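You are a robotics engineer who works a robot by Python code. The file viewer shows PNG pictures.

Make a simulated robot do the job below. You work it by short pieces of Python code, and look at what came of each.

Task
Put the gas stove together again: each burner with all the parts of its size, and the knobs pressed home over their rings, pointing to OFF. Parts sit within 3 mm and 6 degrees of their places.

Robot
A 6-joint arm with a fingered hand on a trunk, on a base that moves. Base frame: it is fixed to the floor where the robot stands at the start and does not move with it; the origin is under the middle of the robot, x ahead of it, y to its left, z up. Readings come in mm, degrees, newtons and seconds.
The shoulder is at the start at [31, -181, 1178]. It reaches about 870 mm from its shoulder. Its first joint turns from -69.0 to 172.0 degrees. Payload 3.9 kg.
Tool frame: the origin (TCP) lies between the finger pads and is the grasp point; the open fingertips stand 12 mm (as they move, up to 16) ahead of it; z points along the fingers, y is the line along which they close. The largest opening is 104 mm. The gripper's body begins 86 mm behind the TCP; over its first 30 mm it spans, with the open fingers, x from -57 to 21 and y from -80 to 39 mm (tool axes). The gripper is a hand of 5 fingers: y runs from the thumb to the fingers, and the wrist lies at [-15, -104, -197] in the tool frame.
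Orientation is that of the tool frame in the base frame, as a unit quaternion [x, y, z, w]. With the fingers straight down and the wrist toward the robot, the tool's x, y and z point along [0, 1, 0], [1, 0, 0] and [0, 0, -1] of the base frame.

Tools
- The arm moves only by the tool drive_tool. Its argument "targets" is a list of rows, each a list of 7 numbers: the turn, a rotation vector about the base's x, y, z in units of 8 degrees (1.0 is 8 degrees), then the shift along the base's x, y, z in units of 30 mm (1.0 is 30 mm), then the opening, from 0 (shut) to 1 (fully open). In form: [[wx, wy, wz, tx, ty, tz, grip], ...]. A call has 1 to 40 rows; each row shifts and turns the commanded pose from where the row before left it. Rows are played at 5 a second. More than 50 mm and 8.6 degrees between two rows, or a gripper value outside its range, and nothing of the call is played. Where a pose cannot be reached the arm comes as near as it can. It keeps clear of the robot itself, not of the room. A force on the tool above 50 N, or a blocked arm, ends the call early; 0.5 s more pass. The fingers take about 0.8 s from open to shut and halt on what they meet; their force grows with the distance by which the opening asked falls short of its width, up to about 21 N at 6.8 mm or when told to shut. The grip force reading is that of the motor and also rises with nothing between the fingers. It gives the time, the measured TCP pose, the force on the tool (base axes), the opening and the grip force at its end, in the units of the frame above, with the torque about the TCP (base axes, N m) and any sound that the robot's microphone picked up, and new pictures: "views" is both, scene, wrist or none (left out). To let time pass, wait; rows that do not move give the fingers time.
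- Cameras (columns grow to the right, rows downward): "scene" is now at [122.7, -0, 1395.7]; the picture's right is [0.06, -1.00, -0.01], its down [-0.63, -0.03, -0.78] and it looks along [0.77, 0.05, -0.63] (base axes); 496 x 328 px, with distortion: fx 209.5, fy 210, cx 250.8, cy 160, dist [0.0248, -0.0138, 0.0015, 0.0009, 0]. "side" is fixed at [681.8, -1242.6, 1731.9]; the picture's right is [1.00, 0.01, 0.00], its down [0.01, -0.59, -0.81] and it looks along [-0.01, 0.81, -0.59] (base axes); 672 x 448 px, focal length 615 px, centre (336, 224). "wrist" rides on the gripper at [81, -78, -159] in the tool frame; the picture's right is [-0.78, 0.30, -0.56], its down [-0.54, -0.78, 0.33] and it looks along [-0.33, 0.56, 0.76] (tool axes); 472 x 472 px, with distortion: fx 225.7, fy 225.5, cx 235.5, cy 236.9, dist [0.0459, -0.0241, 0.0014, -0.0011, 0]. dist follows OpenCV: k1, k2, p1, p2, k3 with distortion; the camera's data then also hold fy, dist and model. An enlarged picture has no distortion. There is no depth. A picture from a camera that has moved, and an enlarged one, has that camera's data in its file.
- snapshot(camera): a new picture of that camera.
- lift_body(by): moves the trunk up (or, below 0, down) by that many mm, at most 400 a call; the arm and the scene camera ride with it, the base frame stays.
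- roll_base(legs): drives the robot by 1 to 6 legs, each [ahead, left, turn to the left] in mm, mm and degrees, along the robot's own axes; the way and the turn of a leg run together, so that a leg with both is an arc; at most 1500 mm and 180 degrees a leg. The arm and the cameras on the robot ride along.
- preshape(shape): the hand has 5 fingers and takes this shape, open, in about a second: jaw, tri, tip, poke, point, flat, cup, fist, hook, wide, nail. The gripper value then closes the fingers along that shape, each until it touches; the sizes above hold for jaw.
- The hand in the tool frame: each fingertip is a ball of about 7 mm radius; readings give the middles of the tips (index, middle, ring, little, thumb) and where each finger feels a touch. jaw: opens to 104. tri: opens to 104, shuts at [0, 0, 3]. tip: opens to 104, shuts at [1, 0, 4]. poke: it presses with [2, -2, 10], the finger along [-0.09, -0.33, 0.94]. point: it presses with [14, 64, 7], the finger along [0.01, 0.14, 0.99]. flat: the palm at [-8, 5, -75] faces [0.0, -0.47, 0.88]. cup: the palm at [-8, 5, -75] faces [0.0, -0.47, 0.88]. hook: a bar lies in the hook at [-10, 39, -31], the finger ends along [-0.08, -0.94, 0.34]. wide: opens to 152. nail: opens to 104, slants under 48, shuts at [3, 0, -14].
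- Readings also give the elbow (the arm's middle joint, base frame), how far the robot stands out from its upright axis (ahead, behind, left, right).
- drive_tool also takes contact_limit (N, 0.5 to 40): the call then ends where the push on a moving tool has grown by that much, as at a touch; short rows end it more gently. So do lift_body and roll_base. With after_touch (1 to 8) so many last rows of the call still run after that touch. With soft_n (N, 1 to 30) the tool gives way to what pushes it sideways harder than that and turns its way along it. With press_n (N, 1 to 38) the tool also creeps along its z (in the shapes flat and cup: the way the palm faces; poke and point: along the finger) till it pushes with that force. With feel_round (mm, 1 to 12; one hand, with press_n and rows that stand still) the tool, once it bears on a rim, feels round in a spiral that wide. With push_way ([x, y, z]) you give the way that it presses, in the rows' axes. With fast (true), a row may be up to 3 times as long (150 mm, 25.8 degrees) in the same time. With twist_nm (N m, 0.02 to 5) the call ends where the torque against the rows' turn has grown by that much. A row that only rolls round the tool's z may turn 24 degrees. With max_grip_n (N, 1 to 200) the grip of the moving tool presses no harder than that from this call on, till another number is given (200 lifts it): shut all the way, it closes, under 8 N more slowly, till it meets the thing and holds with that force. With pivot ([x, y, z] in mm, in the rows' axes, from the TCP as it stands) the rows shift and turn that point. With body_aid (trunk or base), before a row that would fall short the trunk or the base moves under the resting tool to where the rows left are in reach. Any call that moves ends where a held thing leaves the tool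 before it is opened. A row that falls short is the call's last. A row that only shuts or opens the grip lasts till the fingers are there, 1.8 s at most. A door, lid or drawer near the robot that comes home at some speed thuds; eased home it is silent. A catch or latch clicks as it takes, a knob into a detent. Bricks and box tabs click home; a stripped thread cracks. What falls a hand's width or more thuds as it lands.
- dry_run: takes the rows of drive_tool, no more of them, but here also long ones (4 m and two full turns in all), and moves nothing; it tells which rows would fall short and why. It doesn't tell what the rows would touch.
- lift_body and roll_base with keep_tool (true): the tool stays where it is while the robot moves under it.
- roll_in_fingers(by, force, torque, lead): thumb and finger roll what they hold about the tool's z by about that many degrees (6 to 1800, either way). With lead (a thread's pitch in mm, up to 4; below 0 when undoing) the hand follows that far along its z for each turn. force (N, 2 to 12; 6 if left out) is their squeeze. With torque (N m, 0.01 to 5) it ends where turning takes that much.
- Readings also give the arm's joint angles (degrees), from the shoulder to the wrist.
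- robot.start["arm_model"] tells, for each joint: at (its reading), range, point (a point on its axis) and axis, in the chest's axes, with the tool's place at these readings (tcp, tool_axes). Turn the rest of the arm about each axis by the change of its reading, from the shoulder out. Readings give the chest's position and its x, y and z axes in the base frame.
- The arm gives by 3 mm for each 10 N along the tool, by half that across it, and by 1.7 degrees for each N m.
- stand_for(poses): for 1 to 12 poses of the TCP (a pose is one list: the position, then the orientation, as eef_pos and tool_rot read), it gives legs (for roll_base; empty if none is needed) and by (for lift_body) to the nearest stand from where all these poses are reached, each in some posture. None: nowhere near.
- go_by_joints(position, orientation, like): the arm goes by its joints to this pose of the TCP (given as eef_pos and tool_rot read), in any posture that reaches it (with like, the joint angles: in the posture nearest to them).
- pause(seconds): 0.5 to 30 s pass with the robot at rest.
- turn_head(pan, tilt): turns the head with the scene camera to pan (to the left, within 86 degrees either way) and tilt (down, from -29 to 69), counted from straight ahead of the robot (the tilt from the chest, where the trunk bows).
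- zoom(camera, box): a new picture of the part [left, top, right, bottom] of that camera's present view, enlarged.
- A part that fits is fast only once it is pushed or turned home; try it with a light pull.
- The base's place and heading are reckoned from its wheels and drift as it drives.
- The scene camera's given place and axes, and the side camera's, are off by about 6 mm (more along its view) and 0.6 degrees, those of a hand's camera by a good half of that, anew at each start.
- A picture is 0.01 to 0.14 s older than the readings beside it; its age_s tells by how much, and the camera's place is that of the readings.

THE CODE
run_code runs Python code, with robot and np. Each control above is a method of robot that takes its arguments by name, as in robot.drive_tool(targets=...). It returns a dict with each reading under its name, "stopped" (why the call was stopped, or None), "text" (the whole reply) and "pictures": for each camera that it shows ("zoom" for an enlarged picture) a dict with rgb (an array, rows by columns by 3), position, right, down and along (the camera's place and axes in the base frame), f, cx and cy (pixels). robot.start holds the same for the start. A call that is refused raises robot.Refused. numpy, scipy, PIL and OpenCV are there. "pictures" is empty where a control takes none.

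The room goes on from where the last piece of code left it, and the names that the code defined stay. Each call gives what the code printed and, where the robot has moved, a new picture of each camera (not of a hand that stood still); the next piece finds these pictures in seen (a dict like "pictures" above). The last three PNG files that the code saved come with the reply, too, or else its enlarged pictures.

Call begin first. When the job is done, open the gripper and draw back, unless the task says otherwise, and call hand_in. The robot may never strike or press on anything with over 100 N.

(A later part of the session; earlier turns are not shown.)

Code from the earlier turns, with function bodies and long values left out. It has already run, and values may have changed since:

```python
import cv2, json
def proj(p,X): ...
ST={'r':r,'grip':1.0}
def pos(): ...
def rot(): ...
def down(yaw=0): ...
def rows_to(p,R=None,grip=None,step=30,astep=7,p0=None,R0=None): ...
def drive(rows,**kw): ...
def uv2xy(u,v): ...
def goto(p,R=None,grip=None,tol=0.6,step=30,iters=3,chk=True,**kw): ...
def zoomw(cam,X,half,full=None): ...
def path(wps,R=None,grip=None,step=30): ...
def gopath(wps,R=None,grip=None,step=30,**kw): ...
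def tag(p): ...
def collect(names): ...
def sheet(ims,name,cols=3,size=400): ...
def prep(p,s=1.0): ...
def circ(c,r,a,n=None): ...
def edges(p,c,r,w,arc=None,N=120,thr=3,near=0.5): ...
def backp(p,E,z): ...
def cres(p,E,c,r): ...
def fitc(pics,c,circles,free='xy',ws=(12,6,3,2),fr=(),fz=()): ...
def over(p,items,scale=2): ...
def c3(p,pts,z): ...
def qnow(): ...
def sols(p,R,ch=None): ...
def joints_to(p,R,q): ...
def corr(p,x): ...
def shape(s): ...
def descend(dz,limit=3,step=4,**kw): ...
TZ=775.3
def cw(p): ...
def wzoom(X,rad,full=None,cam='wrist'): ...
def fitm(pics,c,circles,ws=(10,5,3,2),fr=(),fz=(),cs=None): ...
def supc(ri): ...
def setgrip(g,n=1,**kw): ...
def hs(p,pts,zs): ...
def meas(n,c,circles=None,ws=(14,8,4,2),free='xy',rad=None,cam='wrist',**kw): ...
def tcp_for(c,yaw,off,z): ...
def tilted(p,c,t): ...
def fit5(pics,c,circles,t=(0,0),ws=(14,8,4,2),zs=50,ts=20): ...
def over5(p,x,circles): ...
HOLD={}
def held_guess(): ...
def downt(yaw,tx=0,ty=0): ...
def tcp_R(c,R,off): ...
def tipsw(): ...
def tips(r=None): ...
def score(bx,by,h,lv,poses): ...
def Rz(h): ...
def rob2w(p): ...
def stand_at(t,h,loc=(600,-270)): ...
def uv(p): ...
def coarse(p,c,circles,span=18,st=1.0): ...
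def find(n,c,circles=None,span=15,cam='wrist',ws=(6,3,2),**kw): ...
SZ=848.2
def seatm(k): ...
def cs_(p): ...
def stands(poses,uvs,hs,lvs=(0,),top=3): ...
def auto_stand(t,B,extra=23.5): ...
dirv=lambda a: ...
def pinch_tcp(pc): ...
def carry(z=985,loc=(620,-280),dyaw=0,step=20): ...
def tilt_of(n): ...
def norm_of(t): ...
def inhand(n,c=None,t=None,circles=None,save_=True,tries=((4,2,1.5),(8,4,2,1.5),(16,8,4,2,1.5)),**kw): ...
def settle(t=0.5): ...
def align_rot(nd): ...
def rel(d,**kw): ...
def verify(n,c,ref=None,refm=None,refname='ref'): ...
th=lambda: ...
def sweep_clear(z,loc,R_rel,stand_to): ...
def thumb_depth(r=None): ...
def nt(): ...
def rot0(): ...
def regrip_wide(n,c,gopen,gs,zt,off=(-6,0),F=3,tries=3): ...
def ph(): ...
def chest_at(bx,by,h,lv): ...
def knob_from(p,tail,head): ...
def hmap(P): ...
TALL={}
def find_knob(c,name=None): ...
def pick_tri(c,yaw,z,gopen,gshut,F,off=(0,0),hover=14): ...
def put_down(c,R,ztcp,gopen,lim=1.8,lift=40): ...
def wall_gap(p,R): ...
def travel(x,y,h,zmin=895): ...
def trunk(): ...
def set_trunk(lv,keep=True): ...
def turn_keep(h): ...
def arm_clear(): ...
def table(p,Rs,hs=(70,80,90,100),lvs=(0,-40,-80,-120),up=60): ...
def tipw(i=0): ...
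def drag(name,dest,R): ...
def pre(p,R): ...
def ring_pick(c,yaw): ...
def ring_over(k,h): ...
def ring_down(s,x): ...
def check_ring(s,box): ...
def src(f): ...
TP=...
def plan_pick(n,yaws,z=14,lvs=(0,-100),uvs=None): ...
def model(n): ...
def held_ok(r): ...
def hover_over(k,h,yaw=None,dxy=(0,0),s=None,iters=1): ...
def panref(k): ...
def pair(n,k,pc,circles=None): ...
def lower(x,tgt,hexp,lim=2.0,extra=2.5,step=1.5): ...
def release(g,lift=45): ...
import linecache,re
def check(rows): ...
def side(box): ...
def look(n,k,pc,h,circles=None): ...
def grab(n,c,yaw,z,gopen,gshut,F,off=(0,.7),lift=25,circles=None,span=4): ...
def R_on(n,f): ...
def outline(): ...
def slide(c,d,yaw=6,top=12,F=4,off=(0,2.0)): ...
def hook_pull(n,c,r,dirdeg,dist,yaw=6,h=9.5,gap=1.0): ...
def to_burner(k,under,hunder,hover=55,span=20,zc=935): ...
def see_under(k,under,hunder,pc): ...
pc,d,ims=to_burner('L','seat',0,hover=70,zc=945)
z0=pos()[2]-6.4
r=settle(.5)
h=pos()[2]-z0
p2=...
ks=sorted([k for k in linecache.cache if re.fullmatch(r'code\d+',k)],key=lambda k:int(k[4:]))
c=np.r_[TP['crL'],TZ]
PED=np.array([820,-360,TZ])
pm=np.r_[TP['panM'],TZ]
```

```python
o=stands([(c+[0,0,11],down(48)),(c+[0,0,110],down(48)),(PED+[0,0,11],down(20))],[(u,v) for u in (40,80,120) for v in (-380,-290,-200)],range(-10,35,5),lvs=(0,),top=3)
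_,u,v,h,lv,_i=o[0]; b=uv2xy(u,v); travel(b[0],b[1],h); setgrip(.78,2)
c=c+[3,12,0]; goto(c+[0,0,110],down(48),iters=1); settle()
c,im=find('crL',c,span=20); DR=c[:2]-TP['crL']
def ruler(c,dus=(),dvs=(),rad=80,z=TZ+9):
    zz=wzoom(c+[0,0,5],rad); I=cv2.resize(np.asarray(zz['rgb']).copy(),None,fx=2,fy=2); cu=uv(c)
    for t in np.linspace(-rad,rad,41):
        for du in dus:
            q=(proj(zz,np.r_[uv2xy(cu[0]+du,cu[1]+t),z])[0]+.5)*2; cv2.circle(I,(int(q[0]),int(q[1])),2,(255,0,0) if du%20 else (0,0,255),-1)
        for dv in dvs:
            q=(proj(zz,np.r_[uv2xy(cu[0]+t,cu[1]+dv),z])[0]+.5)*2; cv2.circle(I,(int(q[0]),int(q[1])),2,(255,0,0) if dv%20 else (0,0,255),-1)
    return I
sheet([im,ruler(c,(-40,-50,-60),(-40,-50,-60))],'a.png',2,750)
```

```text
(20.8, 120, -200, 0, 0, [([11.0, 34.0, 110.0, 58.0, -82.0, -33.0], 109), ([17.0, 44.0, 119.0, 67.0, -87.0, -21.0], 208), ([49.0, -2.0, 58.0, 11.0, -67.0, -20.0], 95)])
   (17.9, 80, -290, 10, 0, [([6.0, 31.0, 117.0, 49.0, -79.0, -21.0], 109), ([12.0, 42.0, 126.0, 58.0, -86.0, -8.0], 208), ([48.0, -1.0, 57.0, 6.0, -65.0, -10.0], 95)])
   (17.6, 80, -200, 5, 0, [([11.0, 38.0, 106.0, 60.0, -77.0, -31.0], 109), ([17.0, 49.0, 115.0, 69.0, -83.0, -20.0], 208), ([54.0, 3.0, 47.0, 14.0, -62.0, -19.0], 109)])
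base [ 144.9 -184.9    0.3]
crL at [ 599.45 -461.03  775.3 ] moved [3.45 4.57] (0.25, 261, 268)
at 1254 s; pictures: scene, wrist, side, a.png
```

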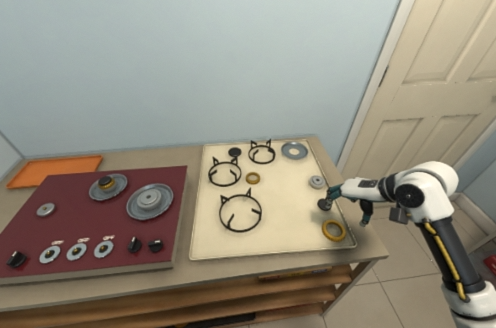

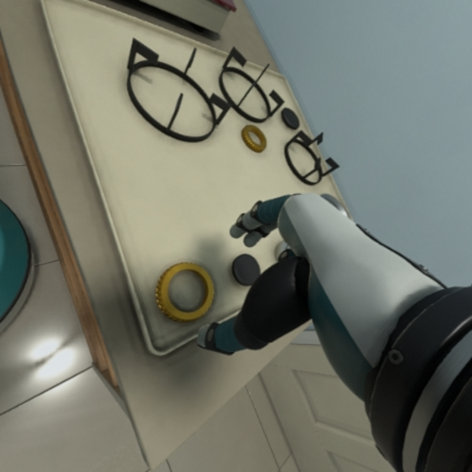

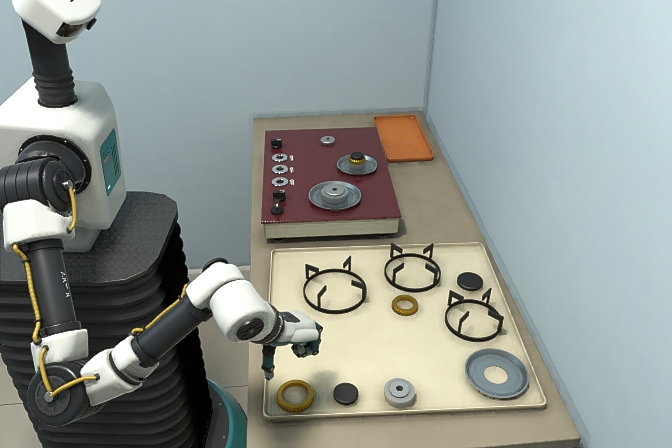

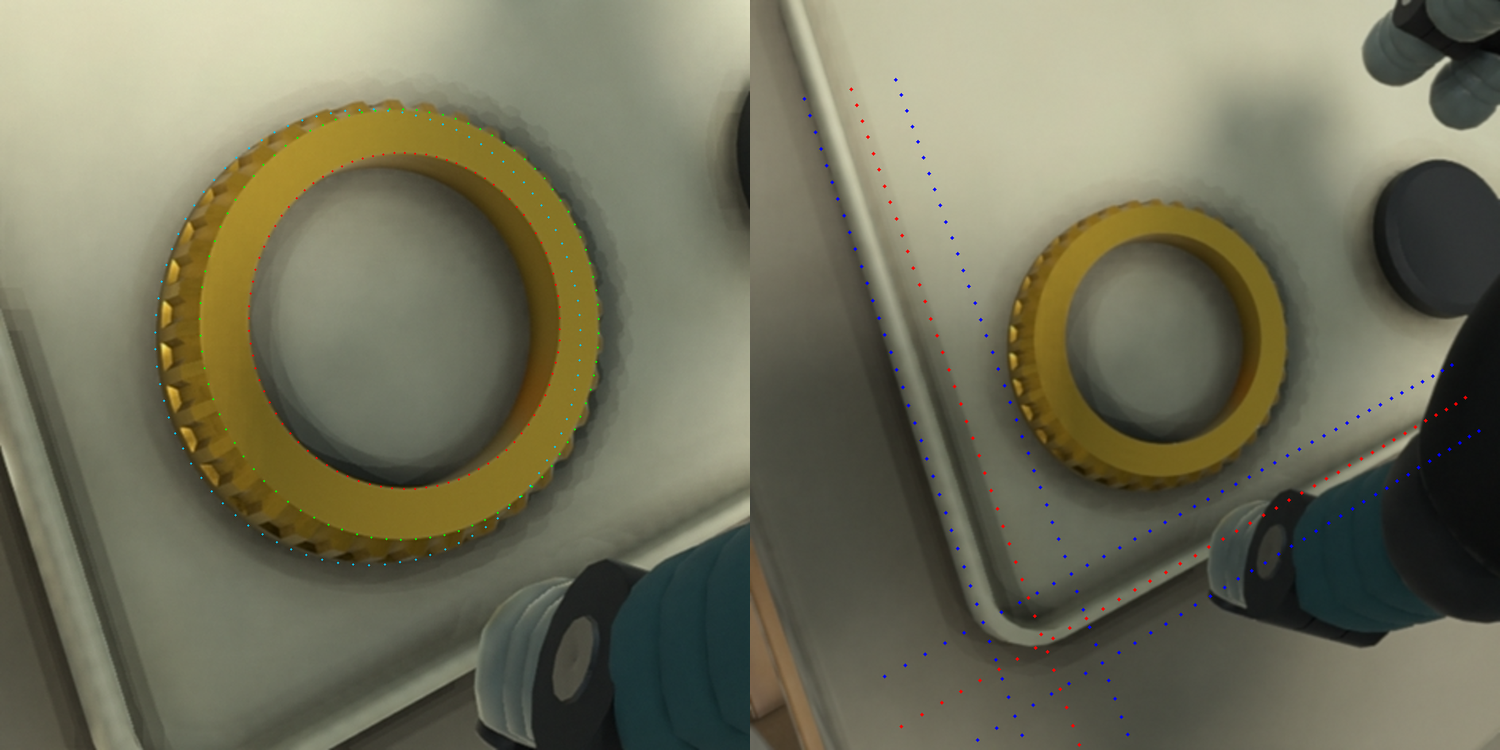

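```python
PED=np.array([822,-345,TZ])
def quick_pick(n,c,yaw,gopen,gshut,F=6,z=None,off=(-1,.5)):
    z=TZ+9.8 if z is None else z
    if abs(ST['grip']-gopen)>.02: setgrip(gopen,2)
    goto(np.r_[c[:2],c[2]+62],down(yaw),iters=1); settle(); c,im=find(n,c,span=4)
    r=pick_tri(c,yaw,z,gopen,gshut,F,off=off,hover=18)
    HOLD['off']=rot().inv().apply(c-pos()); HOLD['off'][:2]=off; HOLD['n']=rot().inv().apply([0,0,1])
    t=r.get('touch') or [None]*5
    return (t[4] is not None and t[0] is not None and t[1] is not None and np.linalg.norm(r['mean force'])<5),c
ok,c=quick_pick('crL',c,45,.78,.55)
if ok:
    zt=pos()[2]; R2=down(25); p=np.r_[PED[:2],zt]-R2.apply([HOLD['off'][0],HOLD['off'][1],0])
    gopath([(pos()+[0,0,14],rot()),(pos()+[30,45,20],rot()),(p+[0,0,18],R2),(p+[0,0,7],R2)],iters=0,step=18); tips()
    r=descend(11,2,1.8); print(pos()[2]-zt); tips(); release(.8,60)
    cr,im=find('crL',PED,span=8); sheet([im],'a.png',1,500)
```

```text
crL at [ 599.46 -461.19  775.3 ] moved [ 0.01 -0.15] (0.63, 192, 260) 
touched at 0.6000000000001364
gap 80.6 F 0.0 tips [[8.7, 46.9, 4.0], [-9.2, 48.2, 4.1], [-25.1, -7.1, -55.1], [-35.9, -8.3, -62.0], [-0.2, -47.7, 2.6]] 
   touch [None, [-12.5, 48.5, 12.2], None, None, None] z 785.7 f [-0.4, 0.1, 0.9]
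gap 65.1 F 5.7 tips [[8.0, 41.6, 3.4], [-8.9, 41.3, 3.9], [-25.4, -4.5, -64.9], [-36.8, -6.3, -70.0], [0.0, -39.2, 3.3]] 
   touch [[8.5, 36.3, 4.8], [-7.0, 35.9, 4.5], None, None, [-0.3, -32.7, 3.5]] z 786.2 f [0.6, 0.6, -0.2]
   mean [0.12, -0.56, -0.18] tips over foot [7.32 6.81 7.77]
STOPPED: stopped in row 18: the held thing left the tool; the commanded pose is now the measured one
Traceback (most recent call last):
  File "code158", line 13, in <module>
    gopath([(pos()+[0,0,14],rot()),(pos()+[30,45,20],rot()),(p+[0,0,18],R2),(p+[0,0,7],R2)],iters=0,step=18); tips()
    ~~~~~~^^^^^^^^^^^^^^^^^^^^^^^^^^^^^^^^^^^^^^^^^^^^^^^^^^^^^^^^^^^^^^^^^^^^^^^^^^^^^^^^^^^^^^^^^^^^^^^^^^
  File "code12", line 13, in gopath
    if r['stopped']: raise Short(r['text'])
                     ^^^^^^^^^^^^^^^^^^^^^^
Short: time_s: 1269.1
eef_pos: [820.8, -344.4, 794.5]
tool_rot: [0.541, 0.841, 0.0, 0.0]
wrist_force: [1.3, -0.8, -0.7]
moment: [-0.02, 0.0, 0.02]
finger_gap: 58.5
grasp_force: 0.0
shape: tri
fingertips: [[8.4, 35.8, 4.1], [-9.1, 35.8, 3.9], [-25.0, -7.6, -56.7], [-36.0, -9.1, -61.8], [-1.0, -38.2, 3.0]]
joint angles: [48.0, -2.6, 0.0, 62.6, 12.2, -71.5, -23.4]
elbow: [419.3, -350.9, 952.5]
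joints allow a turn about the tool's z of: [90.0, -40.0]
trunk travel left (down, up): [-282.0, 175.0]
robot x, y, heading: [144.9, -184.9, 0.3]
stands out: [747.0, 319.0, 296.0, 285.0]
chest position: [135.7, -187.6, 1177.1]
chest axes: [[0.9964, 0.0056, -0.0841], [-0.0055, 1.0, 0.0019], [0.0841, -0.0014, 0.9965]]
head pan, tilt: [0.0, 38.1]
stops so far: 2
stopped in row 18: the held thing left the tool; the commanded pose is now the measured one
at 1269 s; pictures: scene, wrist, side, 2006_zoom.png
```

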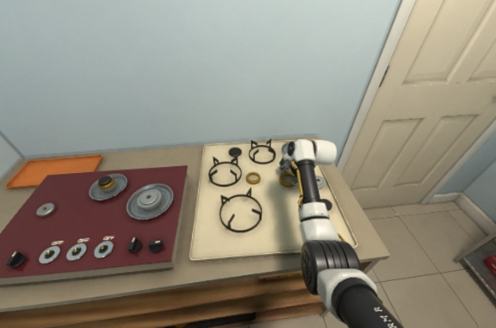

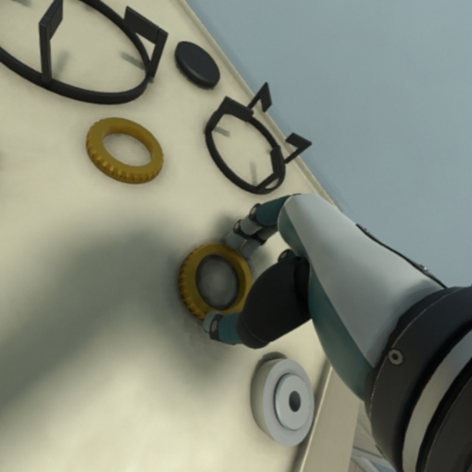

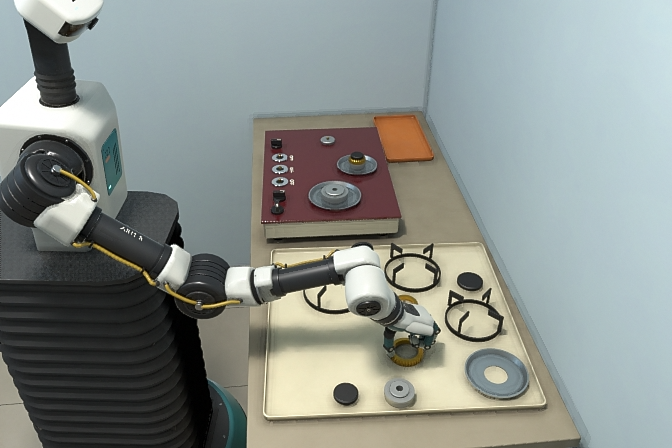

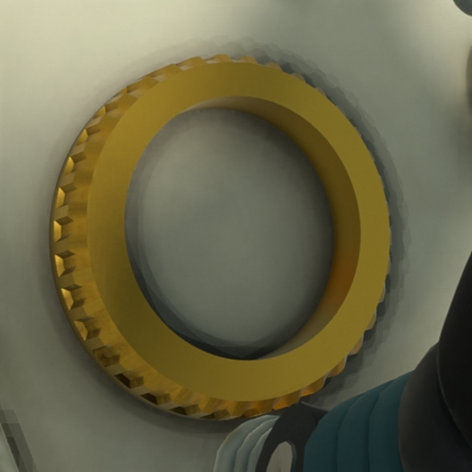

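```python
setgrip(.8,3); rel([0,0,60],step=10); settle()
cr,im=find('crL',PED,span=12); x,off,im2=inhand('crL',cr,save_=False); print(cr-DR.tolist().__add__([0]) if False else cr, 'drift',DR)
sheet([im2,side([380,325,440,380])],'a.png',2,600)
```

```text
crL at [ 817.02 -343.08  775.3 ] moved [-4.98  1.92] (0.26, 237, 257) 
crL in hand: at [ 817.48 -343.29  774.36] tilt [ 0.03 -0.38] tool off [ 1.89 -0.7  80.03] (0.24, 249, 249)
[ 817.02 -343.08  775.3 ] drift [ 6.45 16.57]
at 1272 s; pictures: scene, wrist, side, a.png
```

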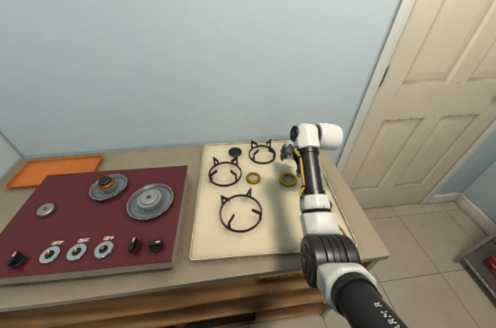

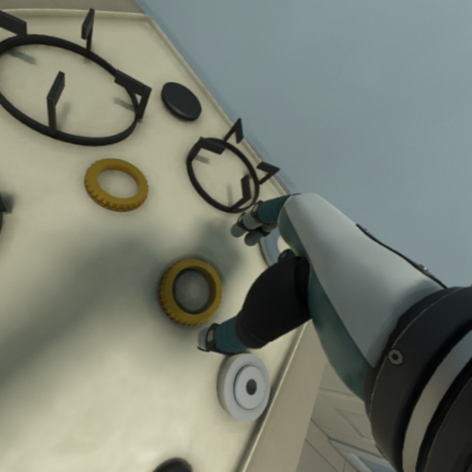

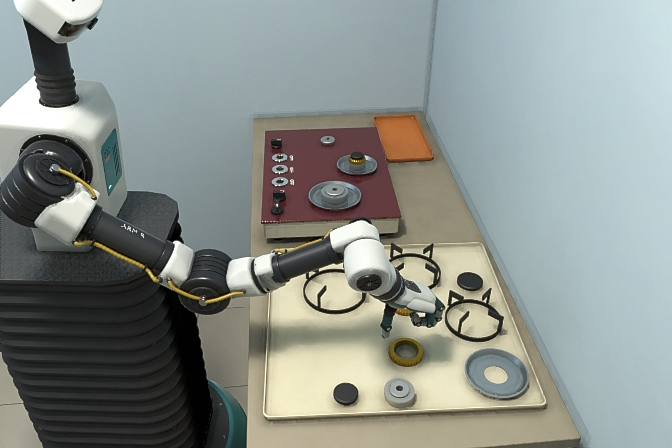

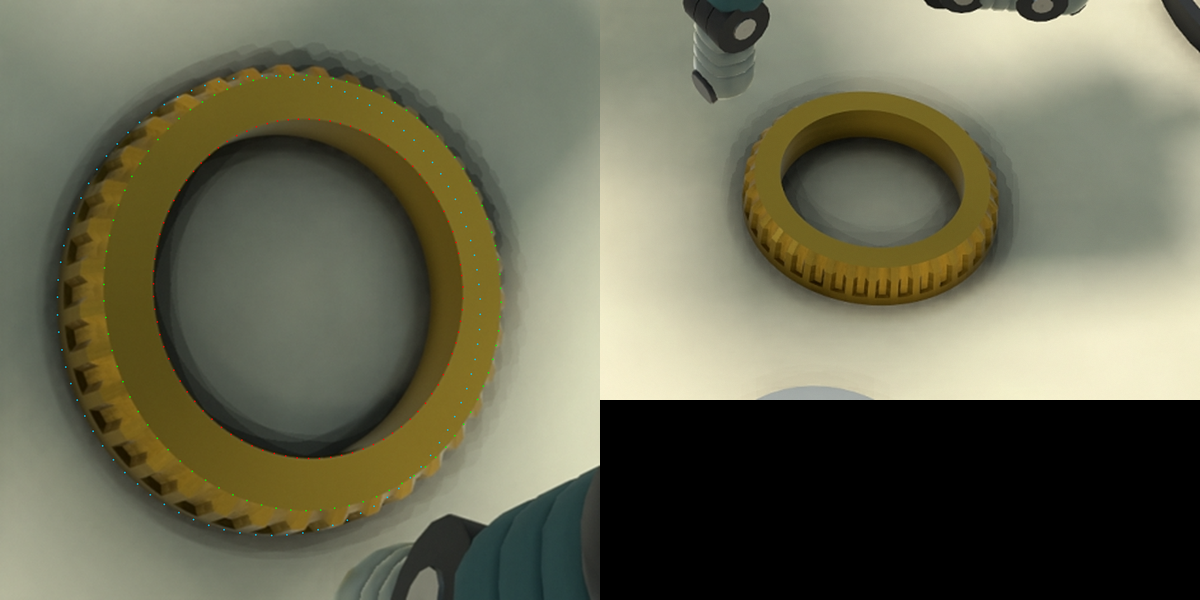

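```python
TP['crL']=tuple(cr[:2]-DR)
carry(z=960); shape('wide'); setgrip(.86,2,max_grip_n=3)
b=uv2xy(138,-315); travel(b[0],b[1],37); set_trunk(-60)
yaw=12; pm=np.r_[np.array(TP['panM'])+DR,TZ]
print(pre(pm+[0,0,6],down(yaw)),pre(cr+[0,0,20],down(yaw)))
gopath([(cr+[20,-10,150],down(yaw)),(cr+[20,-10,95],down(yaw))],iters=1); settle(); cr,im1=find('crL',cr,span=15)
goto(pm+[-5,0,75],down(yaw),iters=1); settle(); pm,im2=find('panM',pm,span=15); tips()
sheet([im1,im2,ruler(pm,(60,70,80,90,100,110),(-60,-70,-80),rad=110)],'a.png',3,600)
```

```text
base [ 165.5 -299.9   36.1]
(0.0, 49, 57, array([ 586., -459.,  932.]), 36) (0.0, 30, 14, array([ 486., -544.,  863.]), 205)
crL at [ 816.05 -346.84  775.3 ] moved [-0.97 -3.77] (0.61, 187, 244) 
panM at [ 991.71 -401.37  775.3 ] moved [-2.44  3.37] (0.22, 271, 282) 
gap 130.3 F 0.1 tips [[5.5, 72.4, -4.2], [-10.9, 72.9, -3.8], [-27.5, 72.9, -8.4], [-43.5, 69.9, -28.7], [-0.4, -73.2, -5.7]] 
   touch None z 851.2 f [-0.5, 0.0, -0.4]
at 1290 s; pictures: scene, wrist, side, a.png
```

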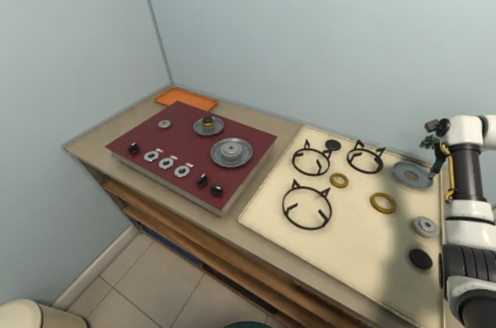

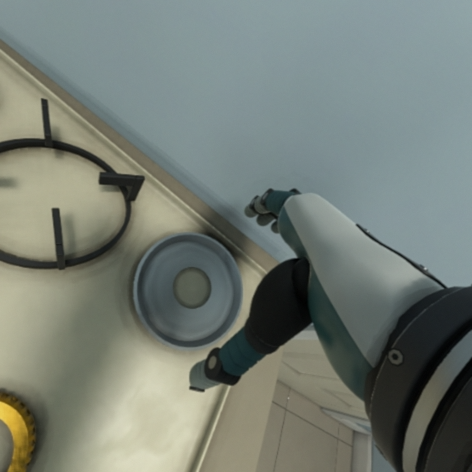

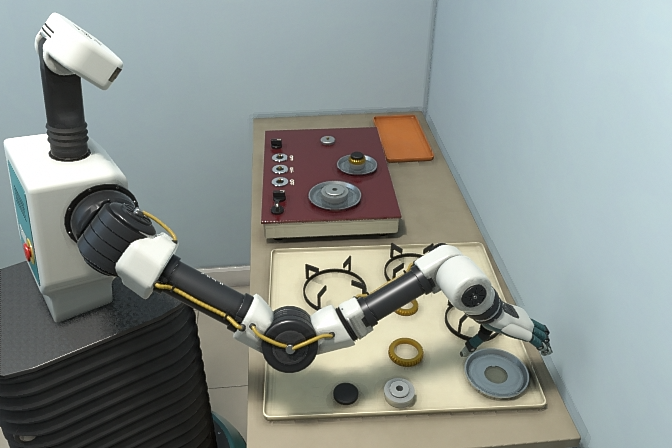

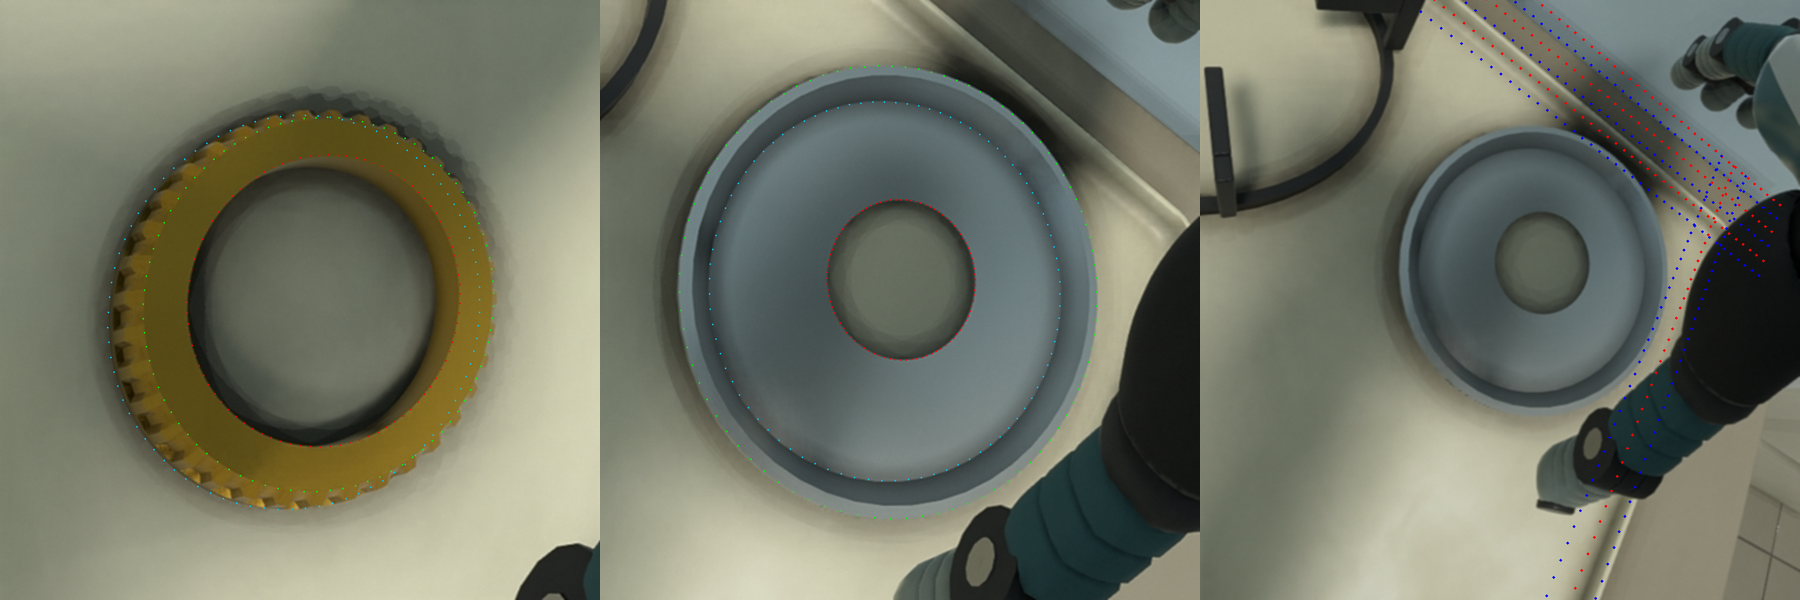

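```python
goto(pm+[-90,0,90],down(12),iters=0); shape('point'); settle(); tp=np.array(ST['r']['fingertips'][0]); print(tp)
R=down(12); dd=dirv(178); t=pm+dd*42+[0,0,10.2]; p=t-R.apply(tp); print(pre(p,R),pre(p+dd*65,R))
set_trunk(-30); print(pre(p,R),pre(p+dd*65,R))
goto(p+[0,0,16],R,iters=2); r=descend(18,1.5,1.5); print(r['stopped'] is not None,tipsw()[0]-pm)
if r['stopped']: rel([0,0,.8])
r=rel(dd*66,step=3,contact_limit=4); tips()
rel(-dd*3+[0,0,2]); rel([0,0,60],step=10); settle()
goto(pm+dd*58+[-20,-20,100],R,iters=1); settle()
pm,im=find('panM',pm+dd*58,span=15); sheet([im],'a.png',1,600)
```

```text
[13.8 62.1  0.3]
(0.0, 45, 43, array([ 514., -593.,  918.]), 140) (0.0, 32, 108, array([ 496., -671., 1003.]), 204)
(0.0, 47, 62, array([ 506., -576.,  926.]), 140) (0.0, 36, 90, array([ 475., -645.,  961.]), 204)
False [-42.55   0.39   8.5 ]
gap 95.7 F 0.1 tips [[13.8, 62.1, 0.3], [-10.2, -6.7, -56.9], [-24.6, -9.9, -62.6], [-36.5, -10.3, -67.2], [18.5, 29.6, -27.5]] 
   touch None z 784.8 f [-0.4, 0.4, -0.3]
panM at [ 934.52 -400.27  775.3 ] moved [ 0.77 -0.93] (0.22, 266, 278)
at 1310 s; pictures: scene, wrist, side, a.png
```

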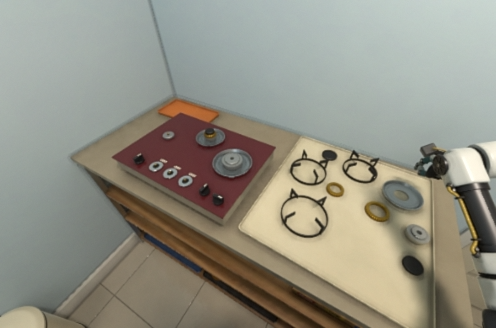

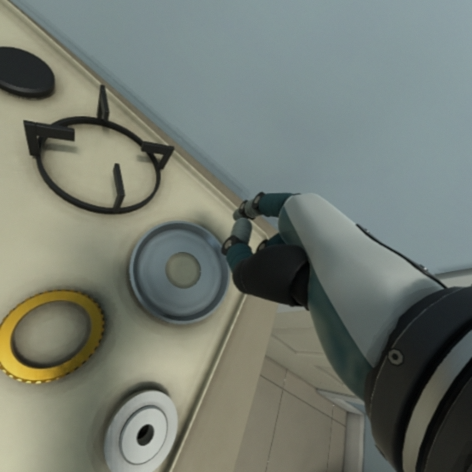

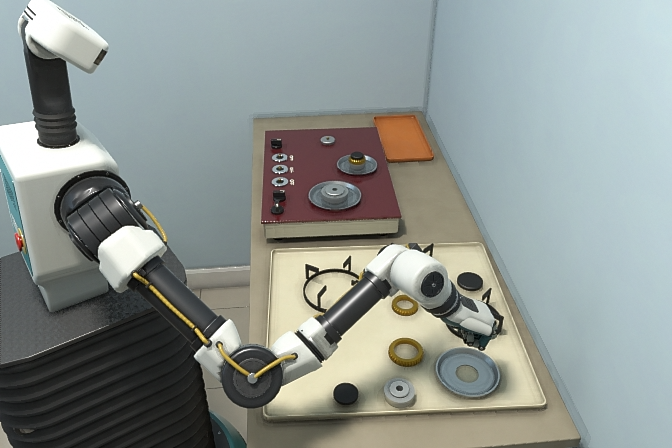

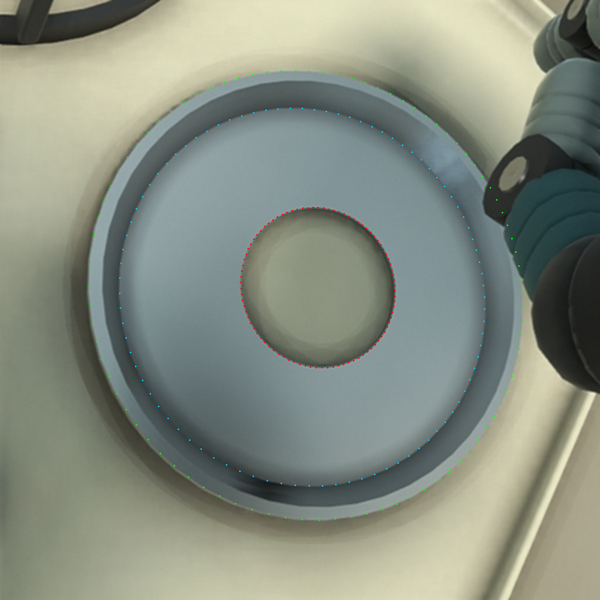

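```python
pB=cr-41.5*dirv(0)+[0,0,18]
o=stands([(pm+[0,0,6],down(12)),(pm+[0,0,70],down(12)),(cr+[0,0,18],down(12)),(pB,downt(0,8.5))],[(u,v) for u in (110,138) for v in (-380,-315,-250,-190)],range(6,40,4),lvs=(0,-30,-60),top=5)
```

```text
(29.1, 138, -250, 34, 0, [([31.0, 39.0, 66.0, 30.0, -60.0, 8.0], 86), ([32.0, 43.0, 74.0, 32.0, -69.0, 11.0], 102), ([7.0, 41.0, 103.0, 23.0, -70.0, 32.0], 79), ([8.0, 38.0, 107.0, 20.0, -86.0, 43.0], 78)])
   (26.7, 110, -250, 38, 0, [([33.0, 42.0, 58.0, 33.0, -57.0, 6.0], 103), ([33.0, 47.0, 67.0, 35.0, -66.0, 10.0], 119), ([5.0, 48.0, 99.0, 27.0, -65.0, 36.0], 95), ([5.0, 46.0, 104.0, 26.0, -81.0, 48.0], 96)])
   (26.2, 138, -250, 30, 0, [([38.0, 32.0, 61.0, 25.0, -61.0, 3.0], 86), ([39.0, 35.0, 70.0, 26.0, -70.0, 6.0], 98), ([15.0, 31.0, 99.0, 19.0, -74.0, 23.0], 65), ([15.0, 28.0, 104.0, 14.0, -89.0, 34.0], 65)])
   (26.2, 138, -250, 34, -30, [([30.0, 42.0, 73.0, 32.0, -65.0, 11.0], 61), ([33.0, 46.0, 79.0, 34.0, -73.0, 14.0], 82), ([7.0, 46.0, 108.0, 27.0, -72.0, 36.0], 60), ([8.0, 43.0, 113.0, 25.0, -89.0, 47.0], 53)])
   (26.0, 110, -250, 34, -30, [([39.0, 39.0, 61.0, 29.0, -63.0, 5.0], 74), ([42.0, 42.0, 68.0, 31.0, -72.0, 7.0], 91), ([14.0, 42.0, 101.0, 26.0, -73.0, 30.0], 68), ([14.0, 40.0, 106.0, 23.0, -89.0, 41.0], 67)])
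at 1310 s; pictures: none, as the robot has not moved
```

```python
goto(np.r_[pos()[:2]+[-20,0],930],down(12),iters=0); set_trunk(0); shape('wide'); setgrip(.86,2,max_grip_n=3)
b=uv2xy(138,-250); travel(b[0],b[1],32); yaw=12
goto(cr+[20,-10,95],down(yaw),iters=1); settle(); cr,im1=find('crL',cr,span=10)
goto(tcp_for(pm,yaw,(-5,0),TZ+60),down(yaw),iters=1); settle(); pm,im2=find('panM',pm,span=10); print('crown-pan',cr-pm)
goto(tcp_for(pm,yaw,(-5,0),TZ+22),down(yaw),iters=2); settle(); pm2,im2=find('panM',pm,span=4); dcp=cr-pm; pm=pm2
rel(tcp_for(pm,yaw,(-5,0),TZ+17)-pos()); r=descend(16,1.8,1.5); settle(); tips(); print(r['stopped'] is not None,tipsw()-pm)
sheet([wzoom(pm+[0,0,5],90),side([425,335,515,400])],'a.png',2,700)
```

```text
base [ 166.8 -236.    32.2]
crL at [ 816.8  -346.24  775.3 ] moved [0.75 0.61] (0.25, 247, 258) 
panM at [ 935.02 -399.28  775.3 ] moved [0.5 1. ] (0.23, 243, 255) 
crown-pan [-118.22   53.04    0.  ]
panM at [ 934.31 -398.02  775.3 ] moved [-0.71  1.25] (0.24, 191, 207) 
gap 131.2 F 0.1 tips [[6.0, 70.2, -4.7], [-11.0, 73.3, -4.2], [-26.8, 73.1, -7.6], [-43.4, 67.8, -28.3], [0.4, -73.3, -7.7]] 
   touch [None, [-10.4, 76.6, 3.0], None, None, None] z 777.8 f [-1.0, -1.0, 2.1]
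False [[ 65.83  25.82   7.4 ]
 [ 72.29   9.8    6.91]
 [ 75.26  -5.72  10.31]
 [ 73.35 -23.05  31.  ]
 [-73.61  -8.53   9.99]]
at 1328 s; pictures: scene, wrist, side, a.png
```

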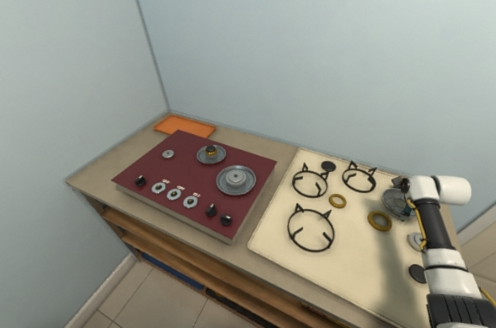

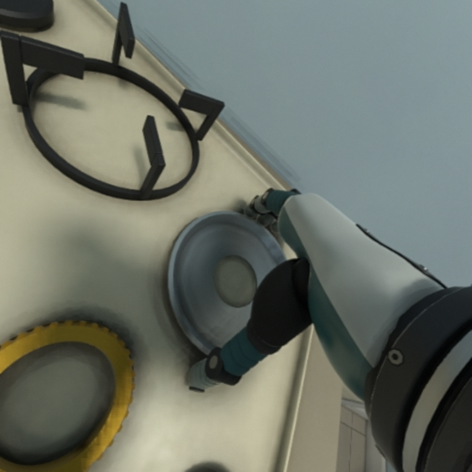

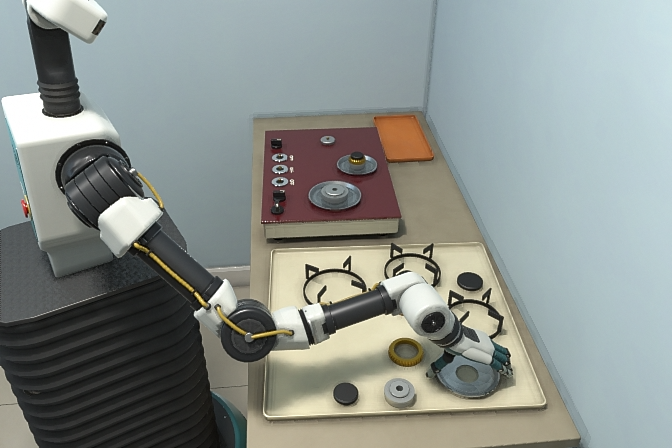

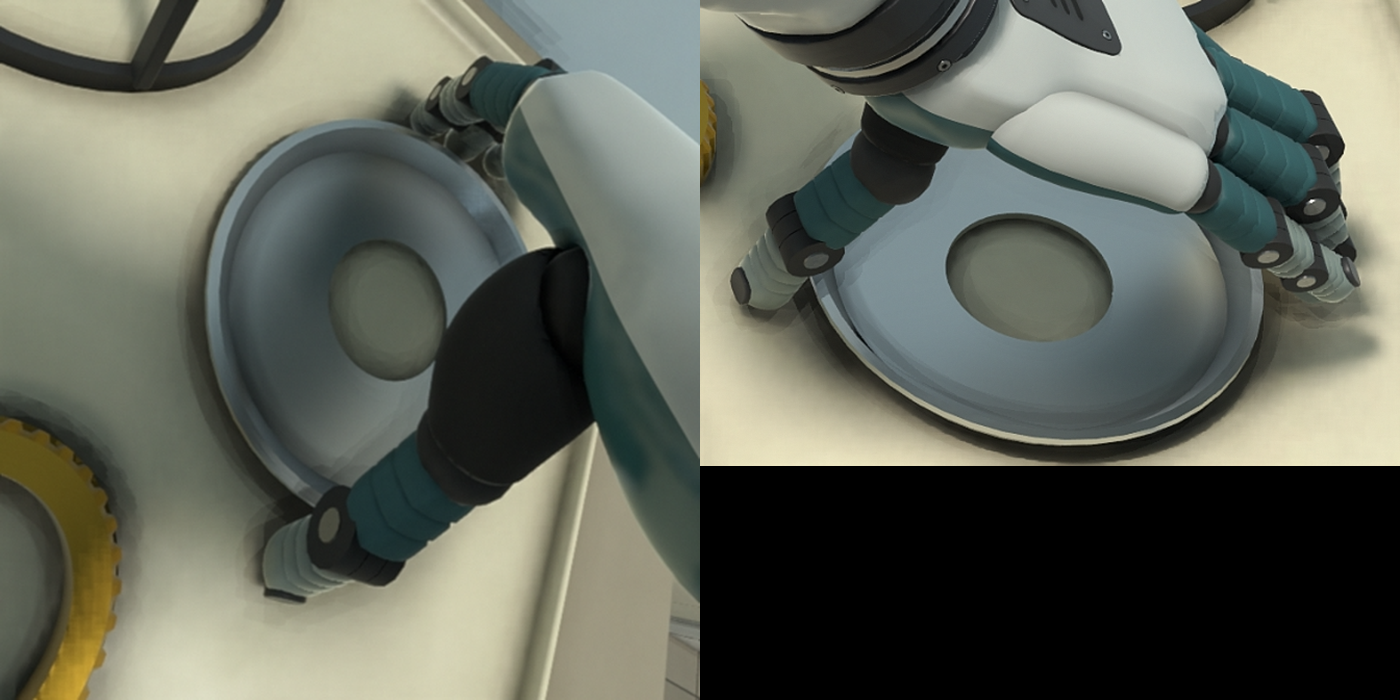

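```python
R=downt(yaw,-1.0); drive(rows_to(pos()+[0,0,1.3],R))
r=drive([[0,0,0,0,0,0,g] for g in (.84,.82,.80,.77,.73,.70,.70,.70)],max_grip_n=3); r=settle(.7); tips(); print(r['mean force'],tipsw()[:,2]-TZ,thumb_depth())
x,off,im1=inhand('panM',pm,zs=1,ts=1); sheet([im1,side([425,335,515,400])],'a.png',2,700)
```

```text
gap 122.6 F 3.0 tips [[5.5, 66.9, -1.9], [-10.4, 70.1, -2.4], [-27.0, 63.5, -2.2], [-42.4, 59.8, -21.3], [1.0, -66.7, -3.7]] 
   touch [[4.8, 60.9, -5.6], [-9.8, 71.7, 6.3], [-25.3, 58.9, -5.1], None, [-0.1, -62.4, -3.1]] z 779.2 f [-0.9, 0.1, 3.5]
[-0.47, 0.06, 2.96] [ 6.8   7.29  6.92 25.9   6.63] -0.6
panM in hand: at [ 933.97 -397.74  775.69] tilt [-0.26 -0.26] tool off [-4.86  0.4   3.49] (0.21, 160, 160)
at 1332 s; pictures: scene, wrist, side, a.png
```

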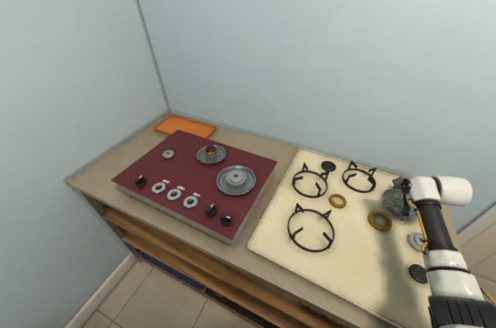

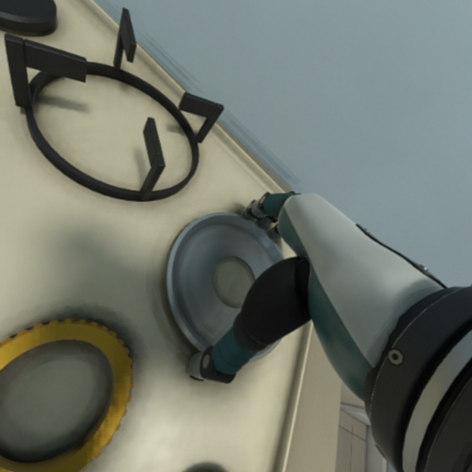

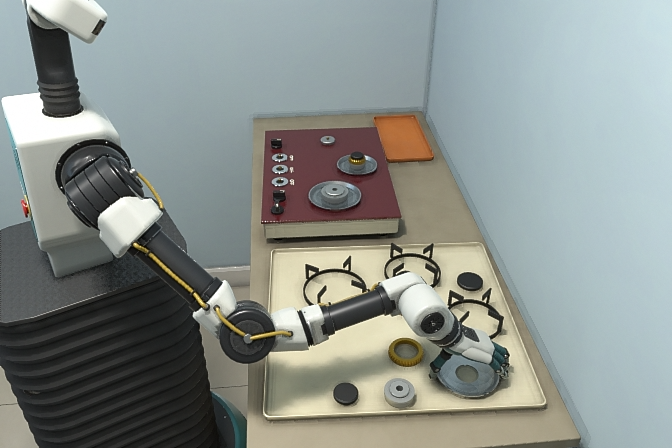

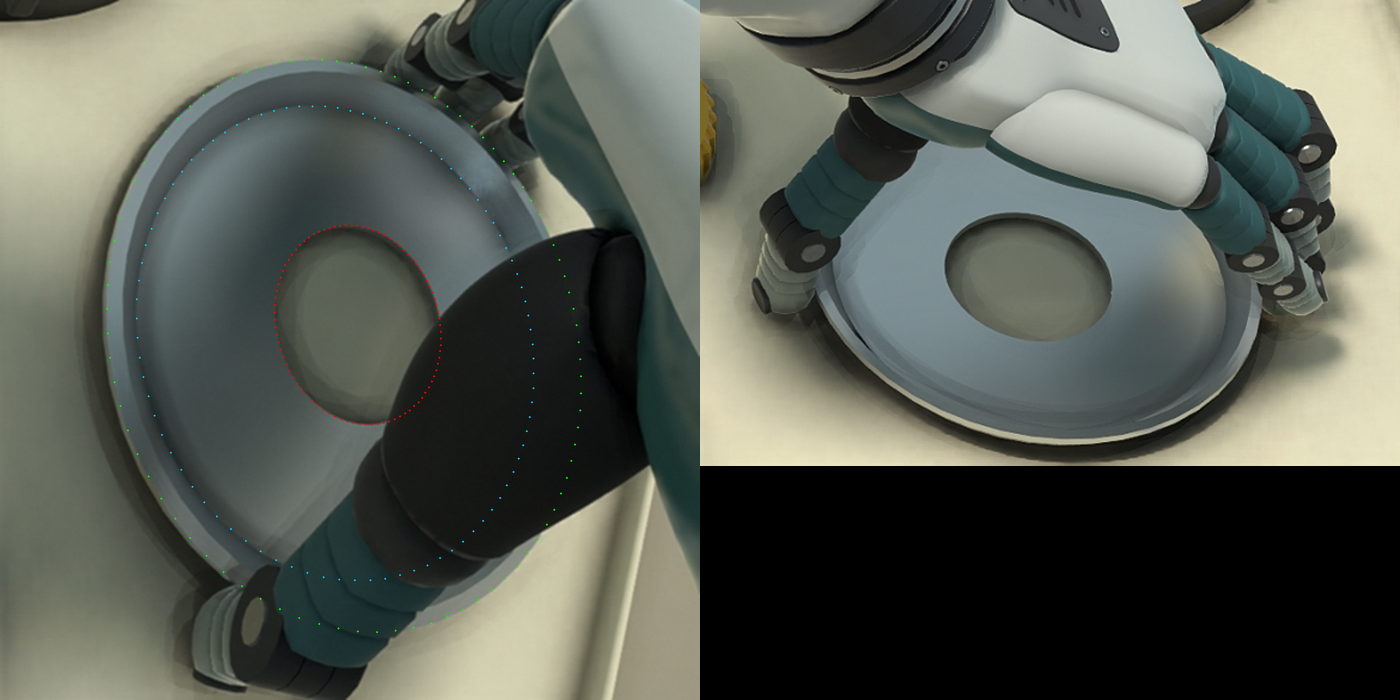

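```python
p0=pos().copy(); x0=x.copy(); crn=pm+dcp
r=rel([0,0,7],step=2.4); tips(); print(thumb_depth())
if not r['stopped'] and nt()>=3 and thumb_depth() is not None and thumb_depth()>-0.8:
    d=crn-x0[:3]; d[2]=0
    rows=path([(p0+[0,0,20],R),(p0+d+[0,0,20],R),(p0+d+[0,0,15],R)],None,None,14); r=drive(rows); tips()
    if not r['stopped']:
        x,off,im1=inhand('panM',zs=1,ts=3); print('pan-crown',x[:3]-crn)
        sheet([im1,side([365,315,455,380])],'a.png',2,700)
```

```text
gap 120.8 F 2.7 tips [[5.5, 66.9, -1.9], [-11.3, 67.2, -1.1], [-27.0, 63.5, -2.2], [-42.4, 59.8, -21.3], [0.5, -66.6, -3.1]] 
   touch [[5.0, 61.0, -4.9], [-10.0, 61.4, -2.7], [-24.6, 60.1, -4.3], None, [-0.6, -60.8, -6.7]] z 783.9 f [-0.8, 0.6, 0.4]
3.6
gap 120.9 F 3.3 tips [[5.5, 66.9, -1.9], [-10.8, 66.8, -1.0], [-27.0, 63.5, -2.2], [-42.4, 59.8, -21.3], [0.6, -67.5, -3.1]] 
   touch [[5.5, 59.9, -4.2], [-9.6, 61.4, -3.7], [-24.8, 58.5, -4.3], None, [-0.1, -60.7, -7.5]] z 795.9 f [-0.3, -0.1, -1.2]
panM in hand: at [ 814.1  -345.12  791.39] tilt [-1.42 -0.49] tool off [-4.42 -1.03  4.48] (0.28, 171, 172)
pan-crown [-1.99 -0.13 16.09]
at 1336 s; pictures: scene, wrist, side, a.png
```

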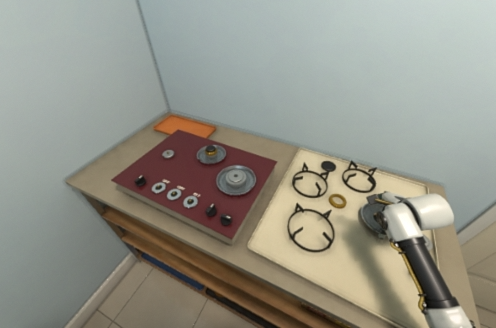

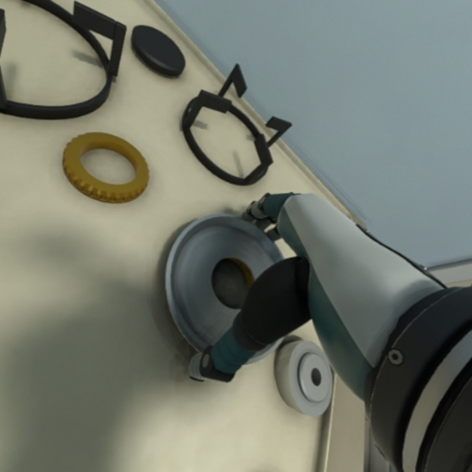

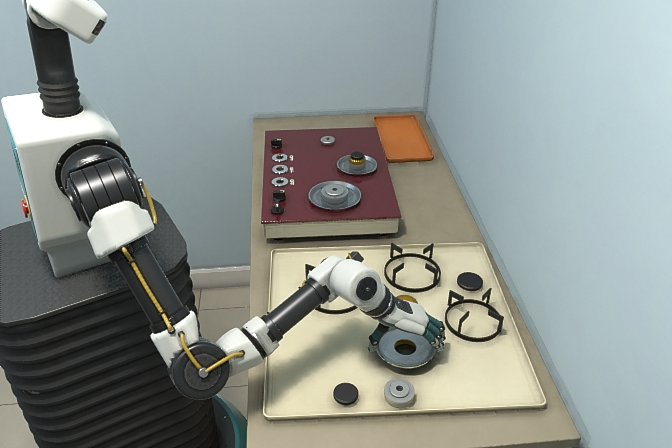

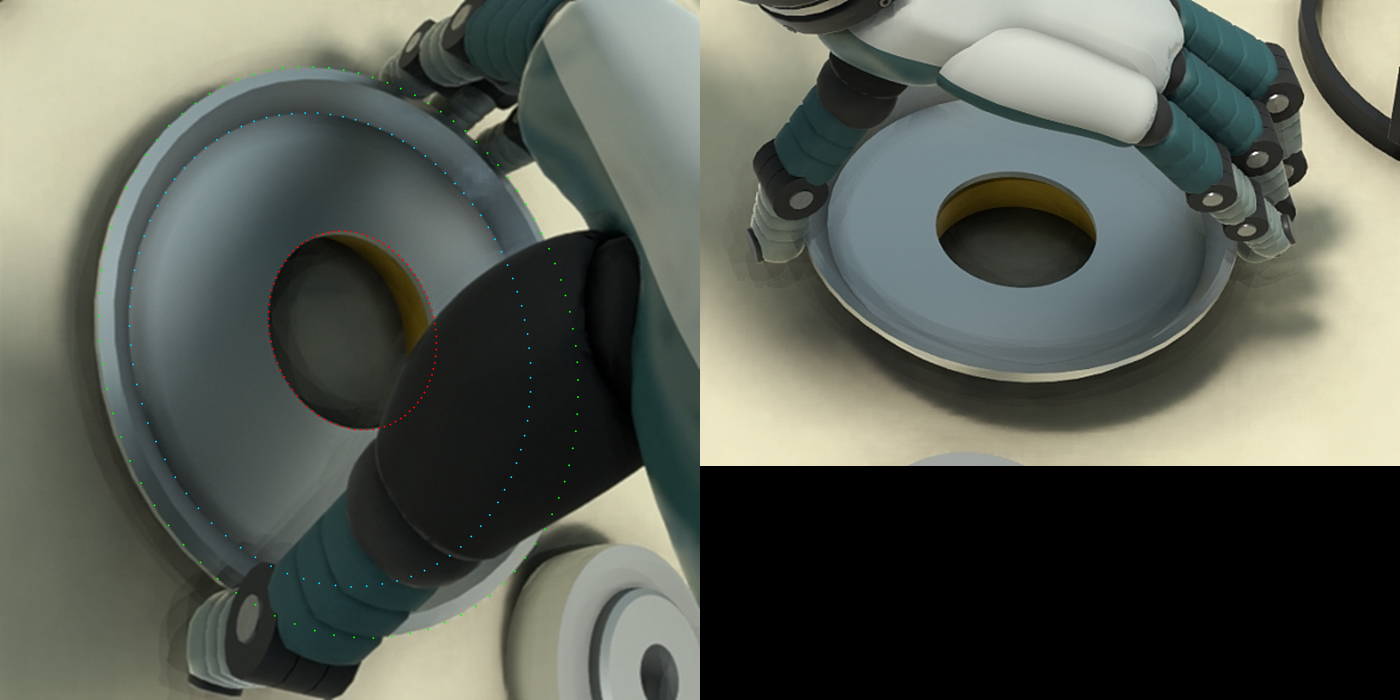

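```python
def depths():
    r=ST['r']; t=r.get('touch') or [None]*5
    return [None if a is None else round(b[2]-a[2],1) for a,b in zip(t,r['fingertips'])]
rel([2,0,0])
for i in range(5):
    r=rel([0,0,12],step=12); r=rel([8,8,-6],step=14); r=rel([-8,-8,-6],step=14)
    if r['stopped']: break
    r=settle(2); print(depths(),r['finger_gap'],r['grasp_force'],r['mean force'])
    if nt()<3: break
x,off,im1=inhand('panM',zs=1,ts=3); sheet([im1,side([365,315,455,380])],'a.png',2,700)
```

```text
[0.5, 0.7, 1.7, None, 3.5] 119.7 2.5 [-0.04, 0.05, -0.67]
[1.7, 2.6, 2.1, None, 4.1] 121.7 3.2 [0.1, 0.03, -0.65]
[1.7, 1.8, 2.6, None, 3.5] 121.7 2.8 [-0.06, -0.13, -0.46]
[2.0, 2.0, 2.3, None, 3.4] 121.7 3.0 [-0.15, -0.3, -0.71]
[3.1, 1.8, 1.4, None, 3.4] 121.7 2.7 [-0.04, 0.16, -0.77]
panM in hand: at [ 818.4  -347.36  793.12] tilt [-3.08 -1.01] tool off [-5.76 -0.17  3.88] (0.19, 177, 177)
at 1356 s; pictures: scene, wrist, side, a.png
```

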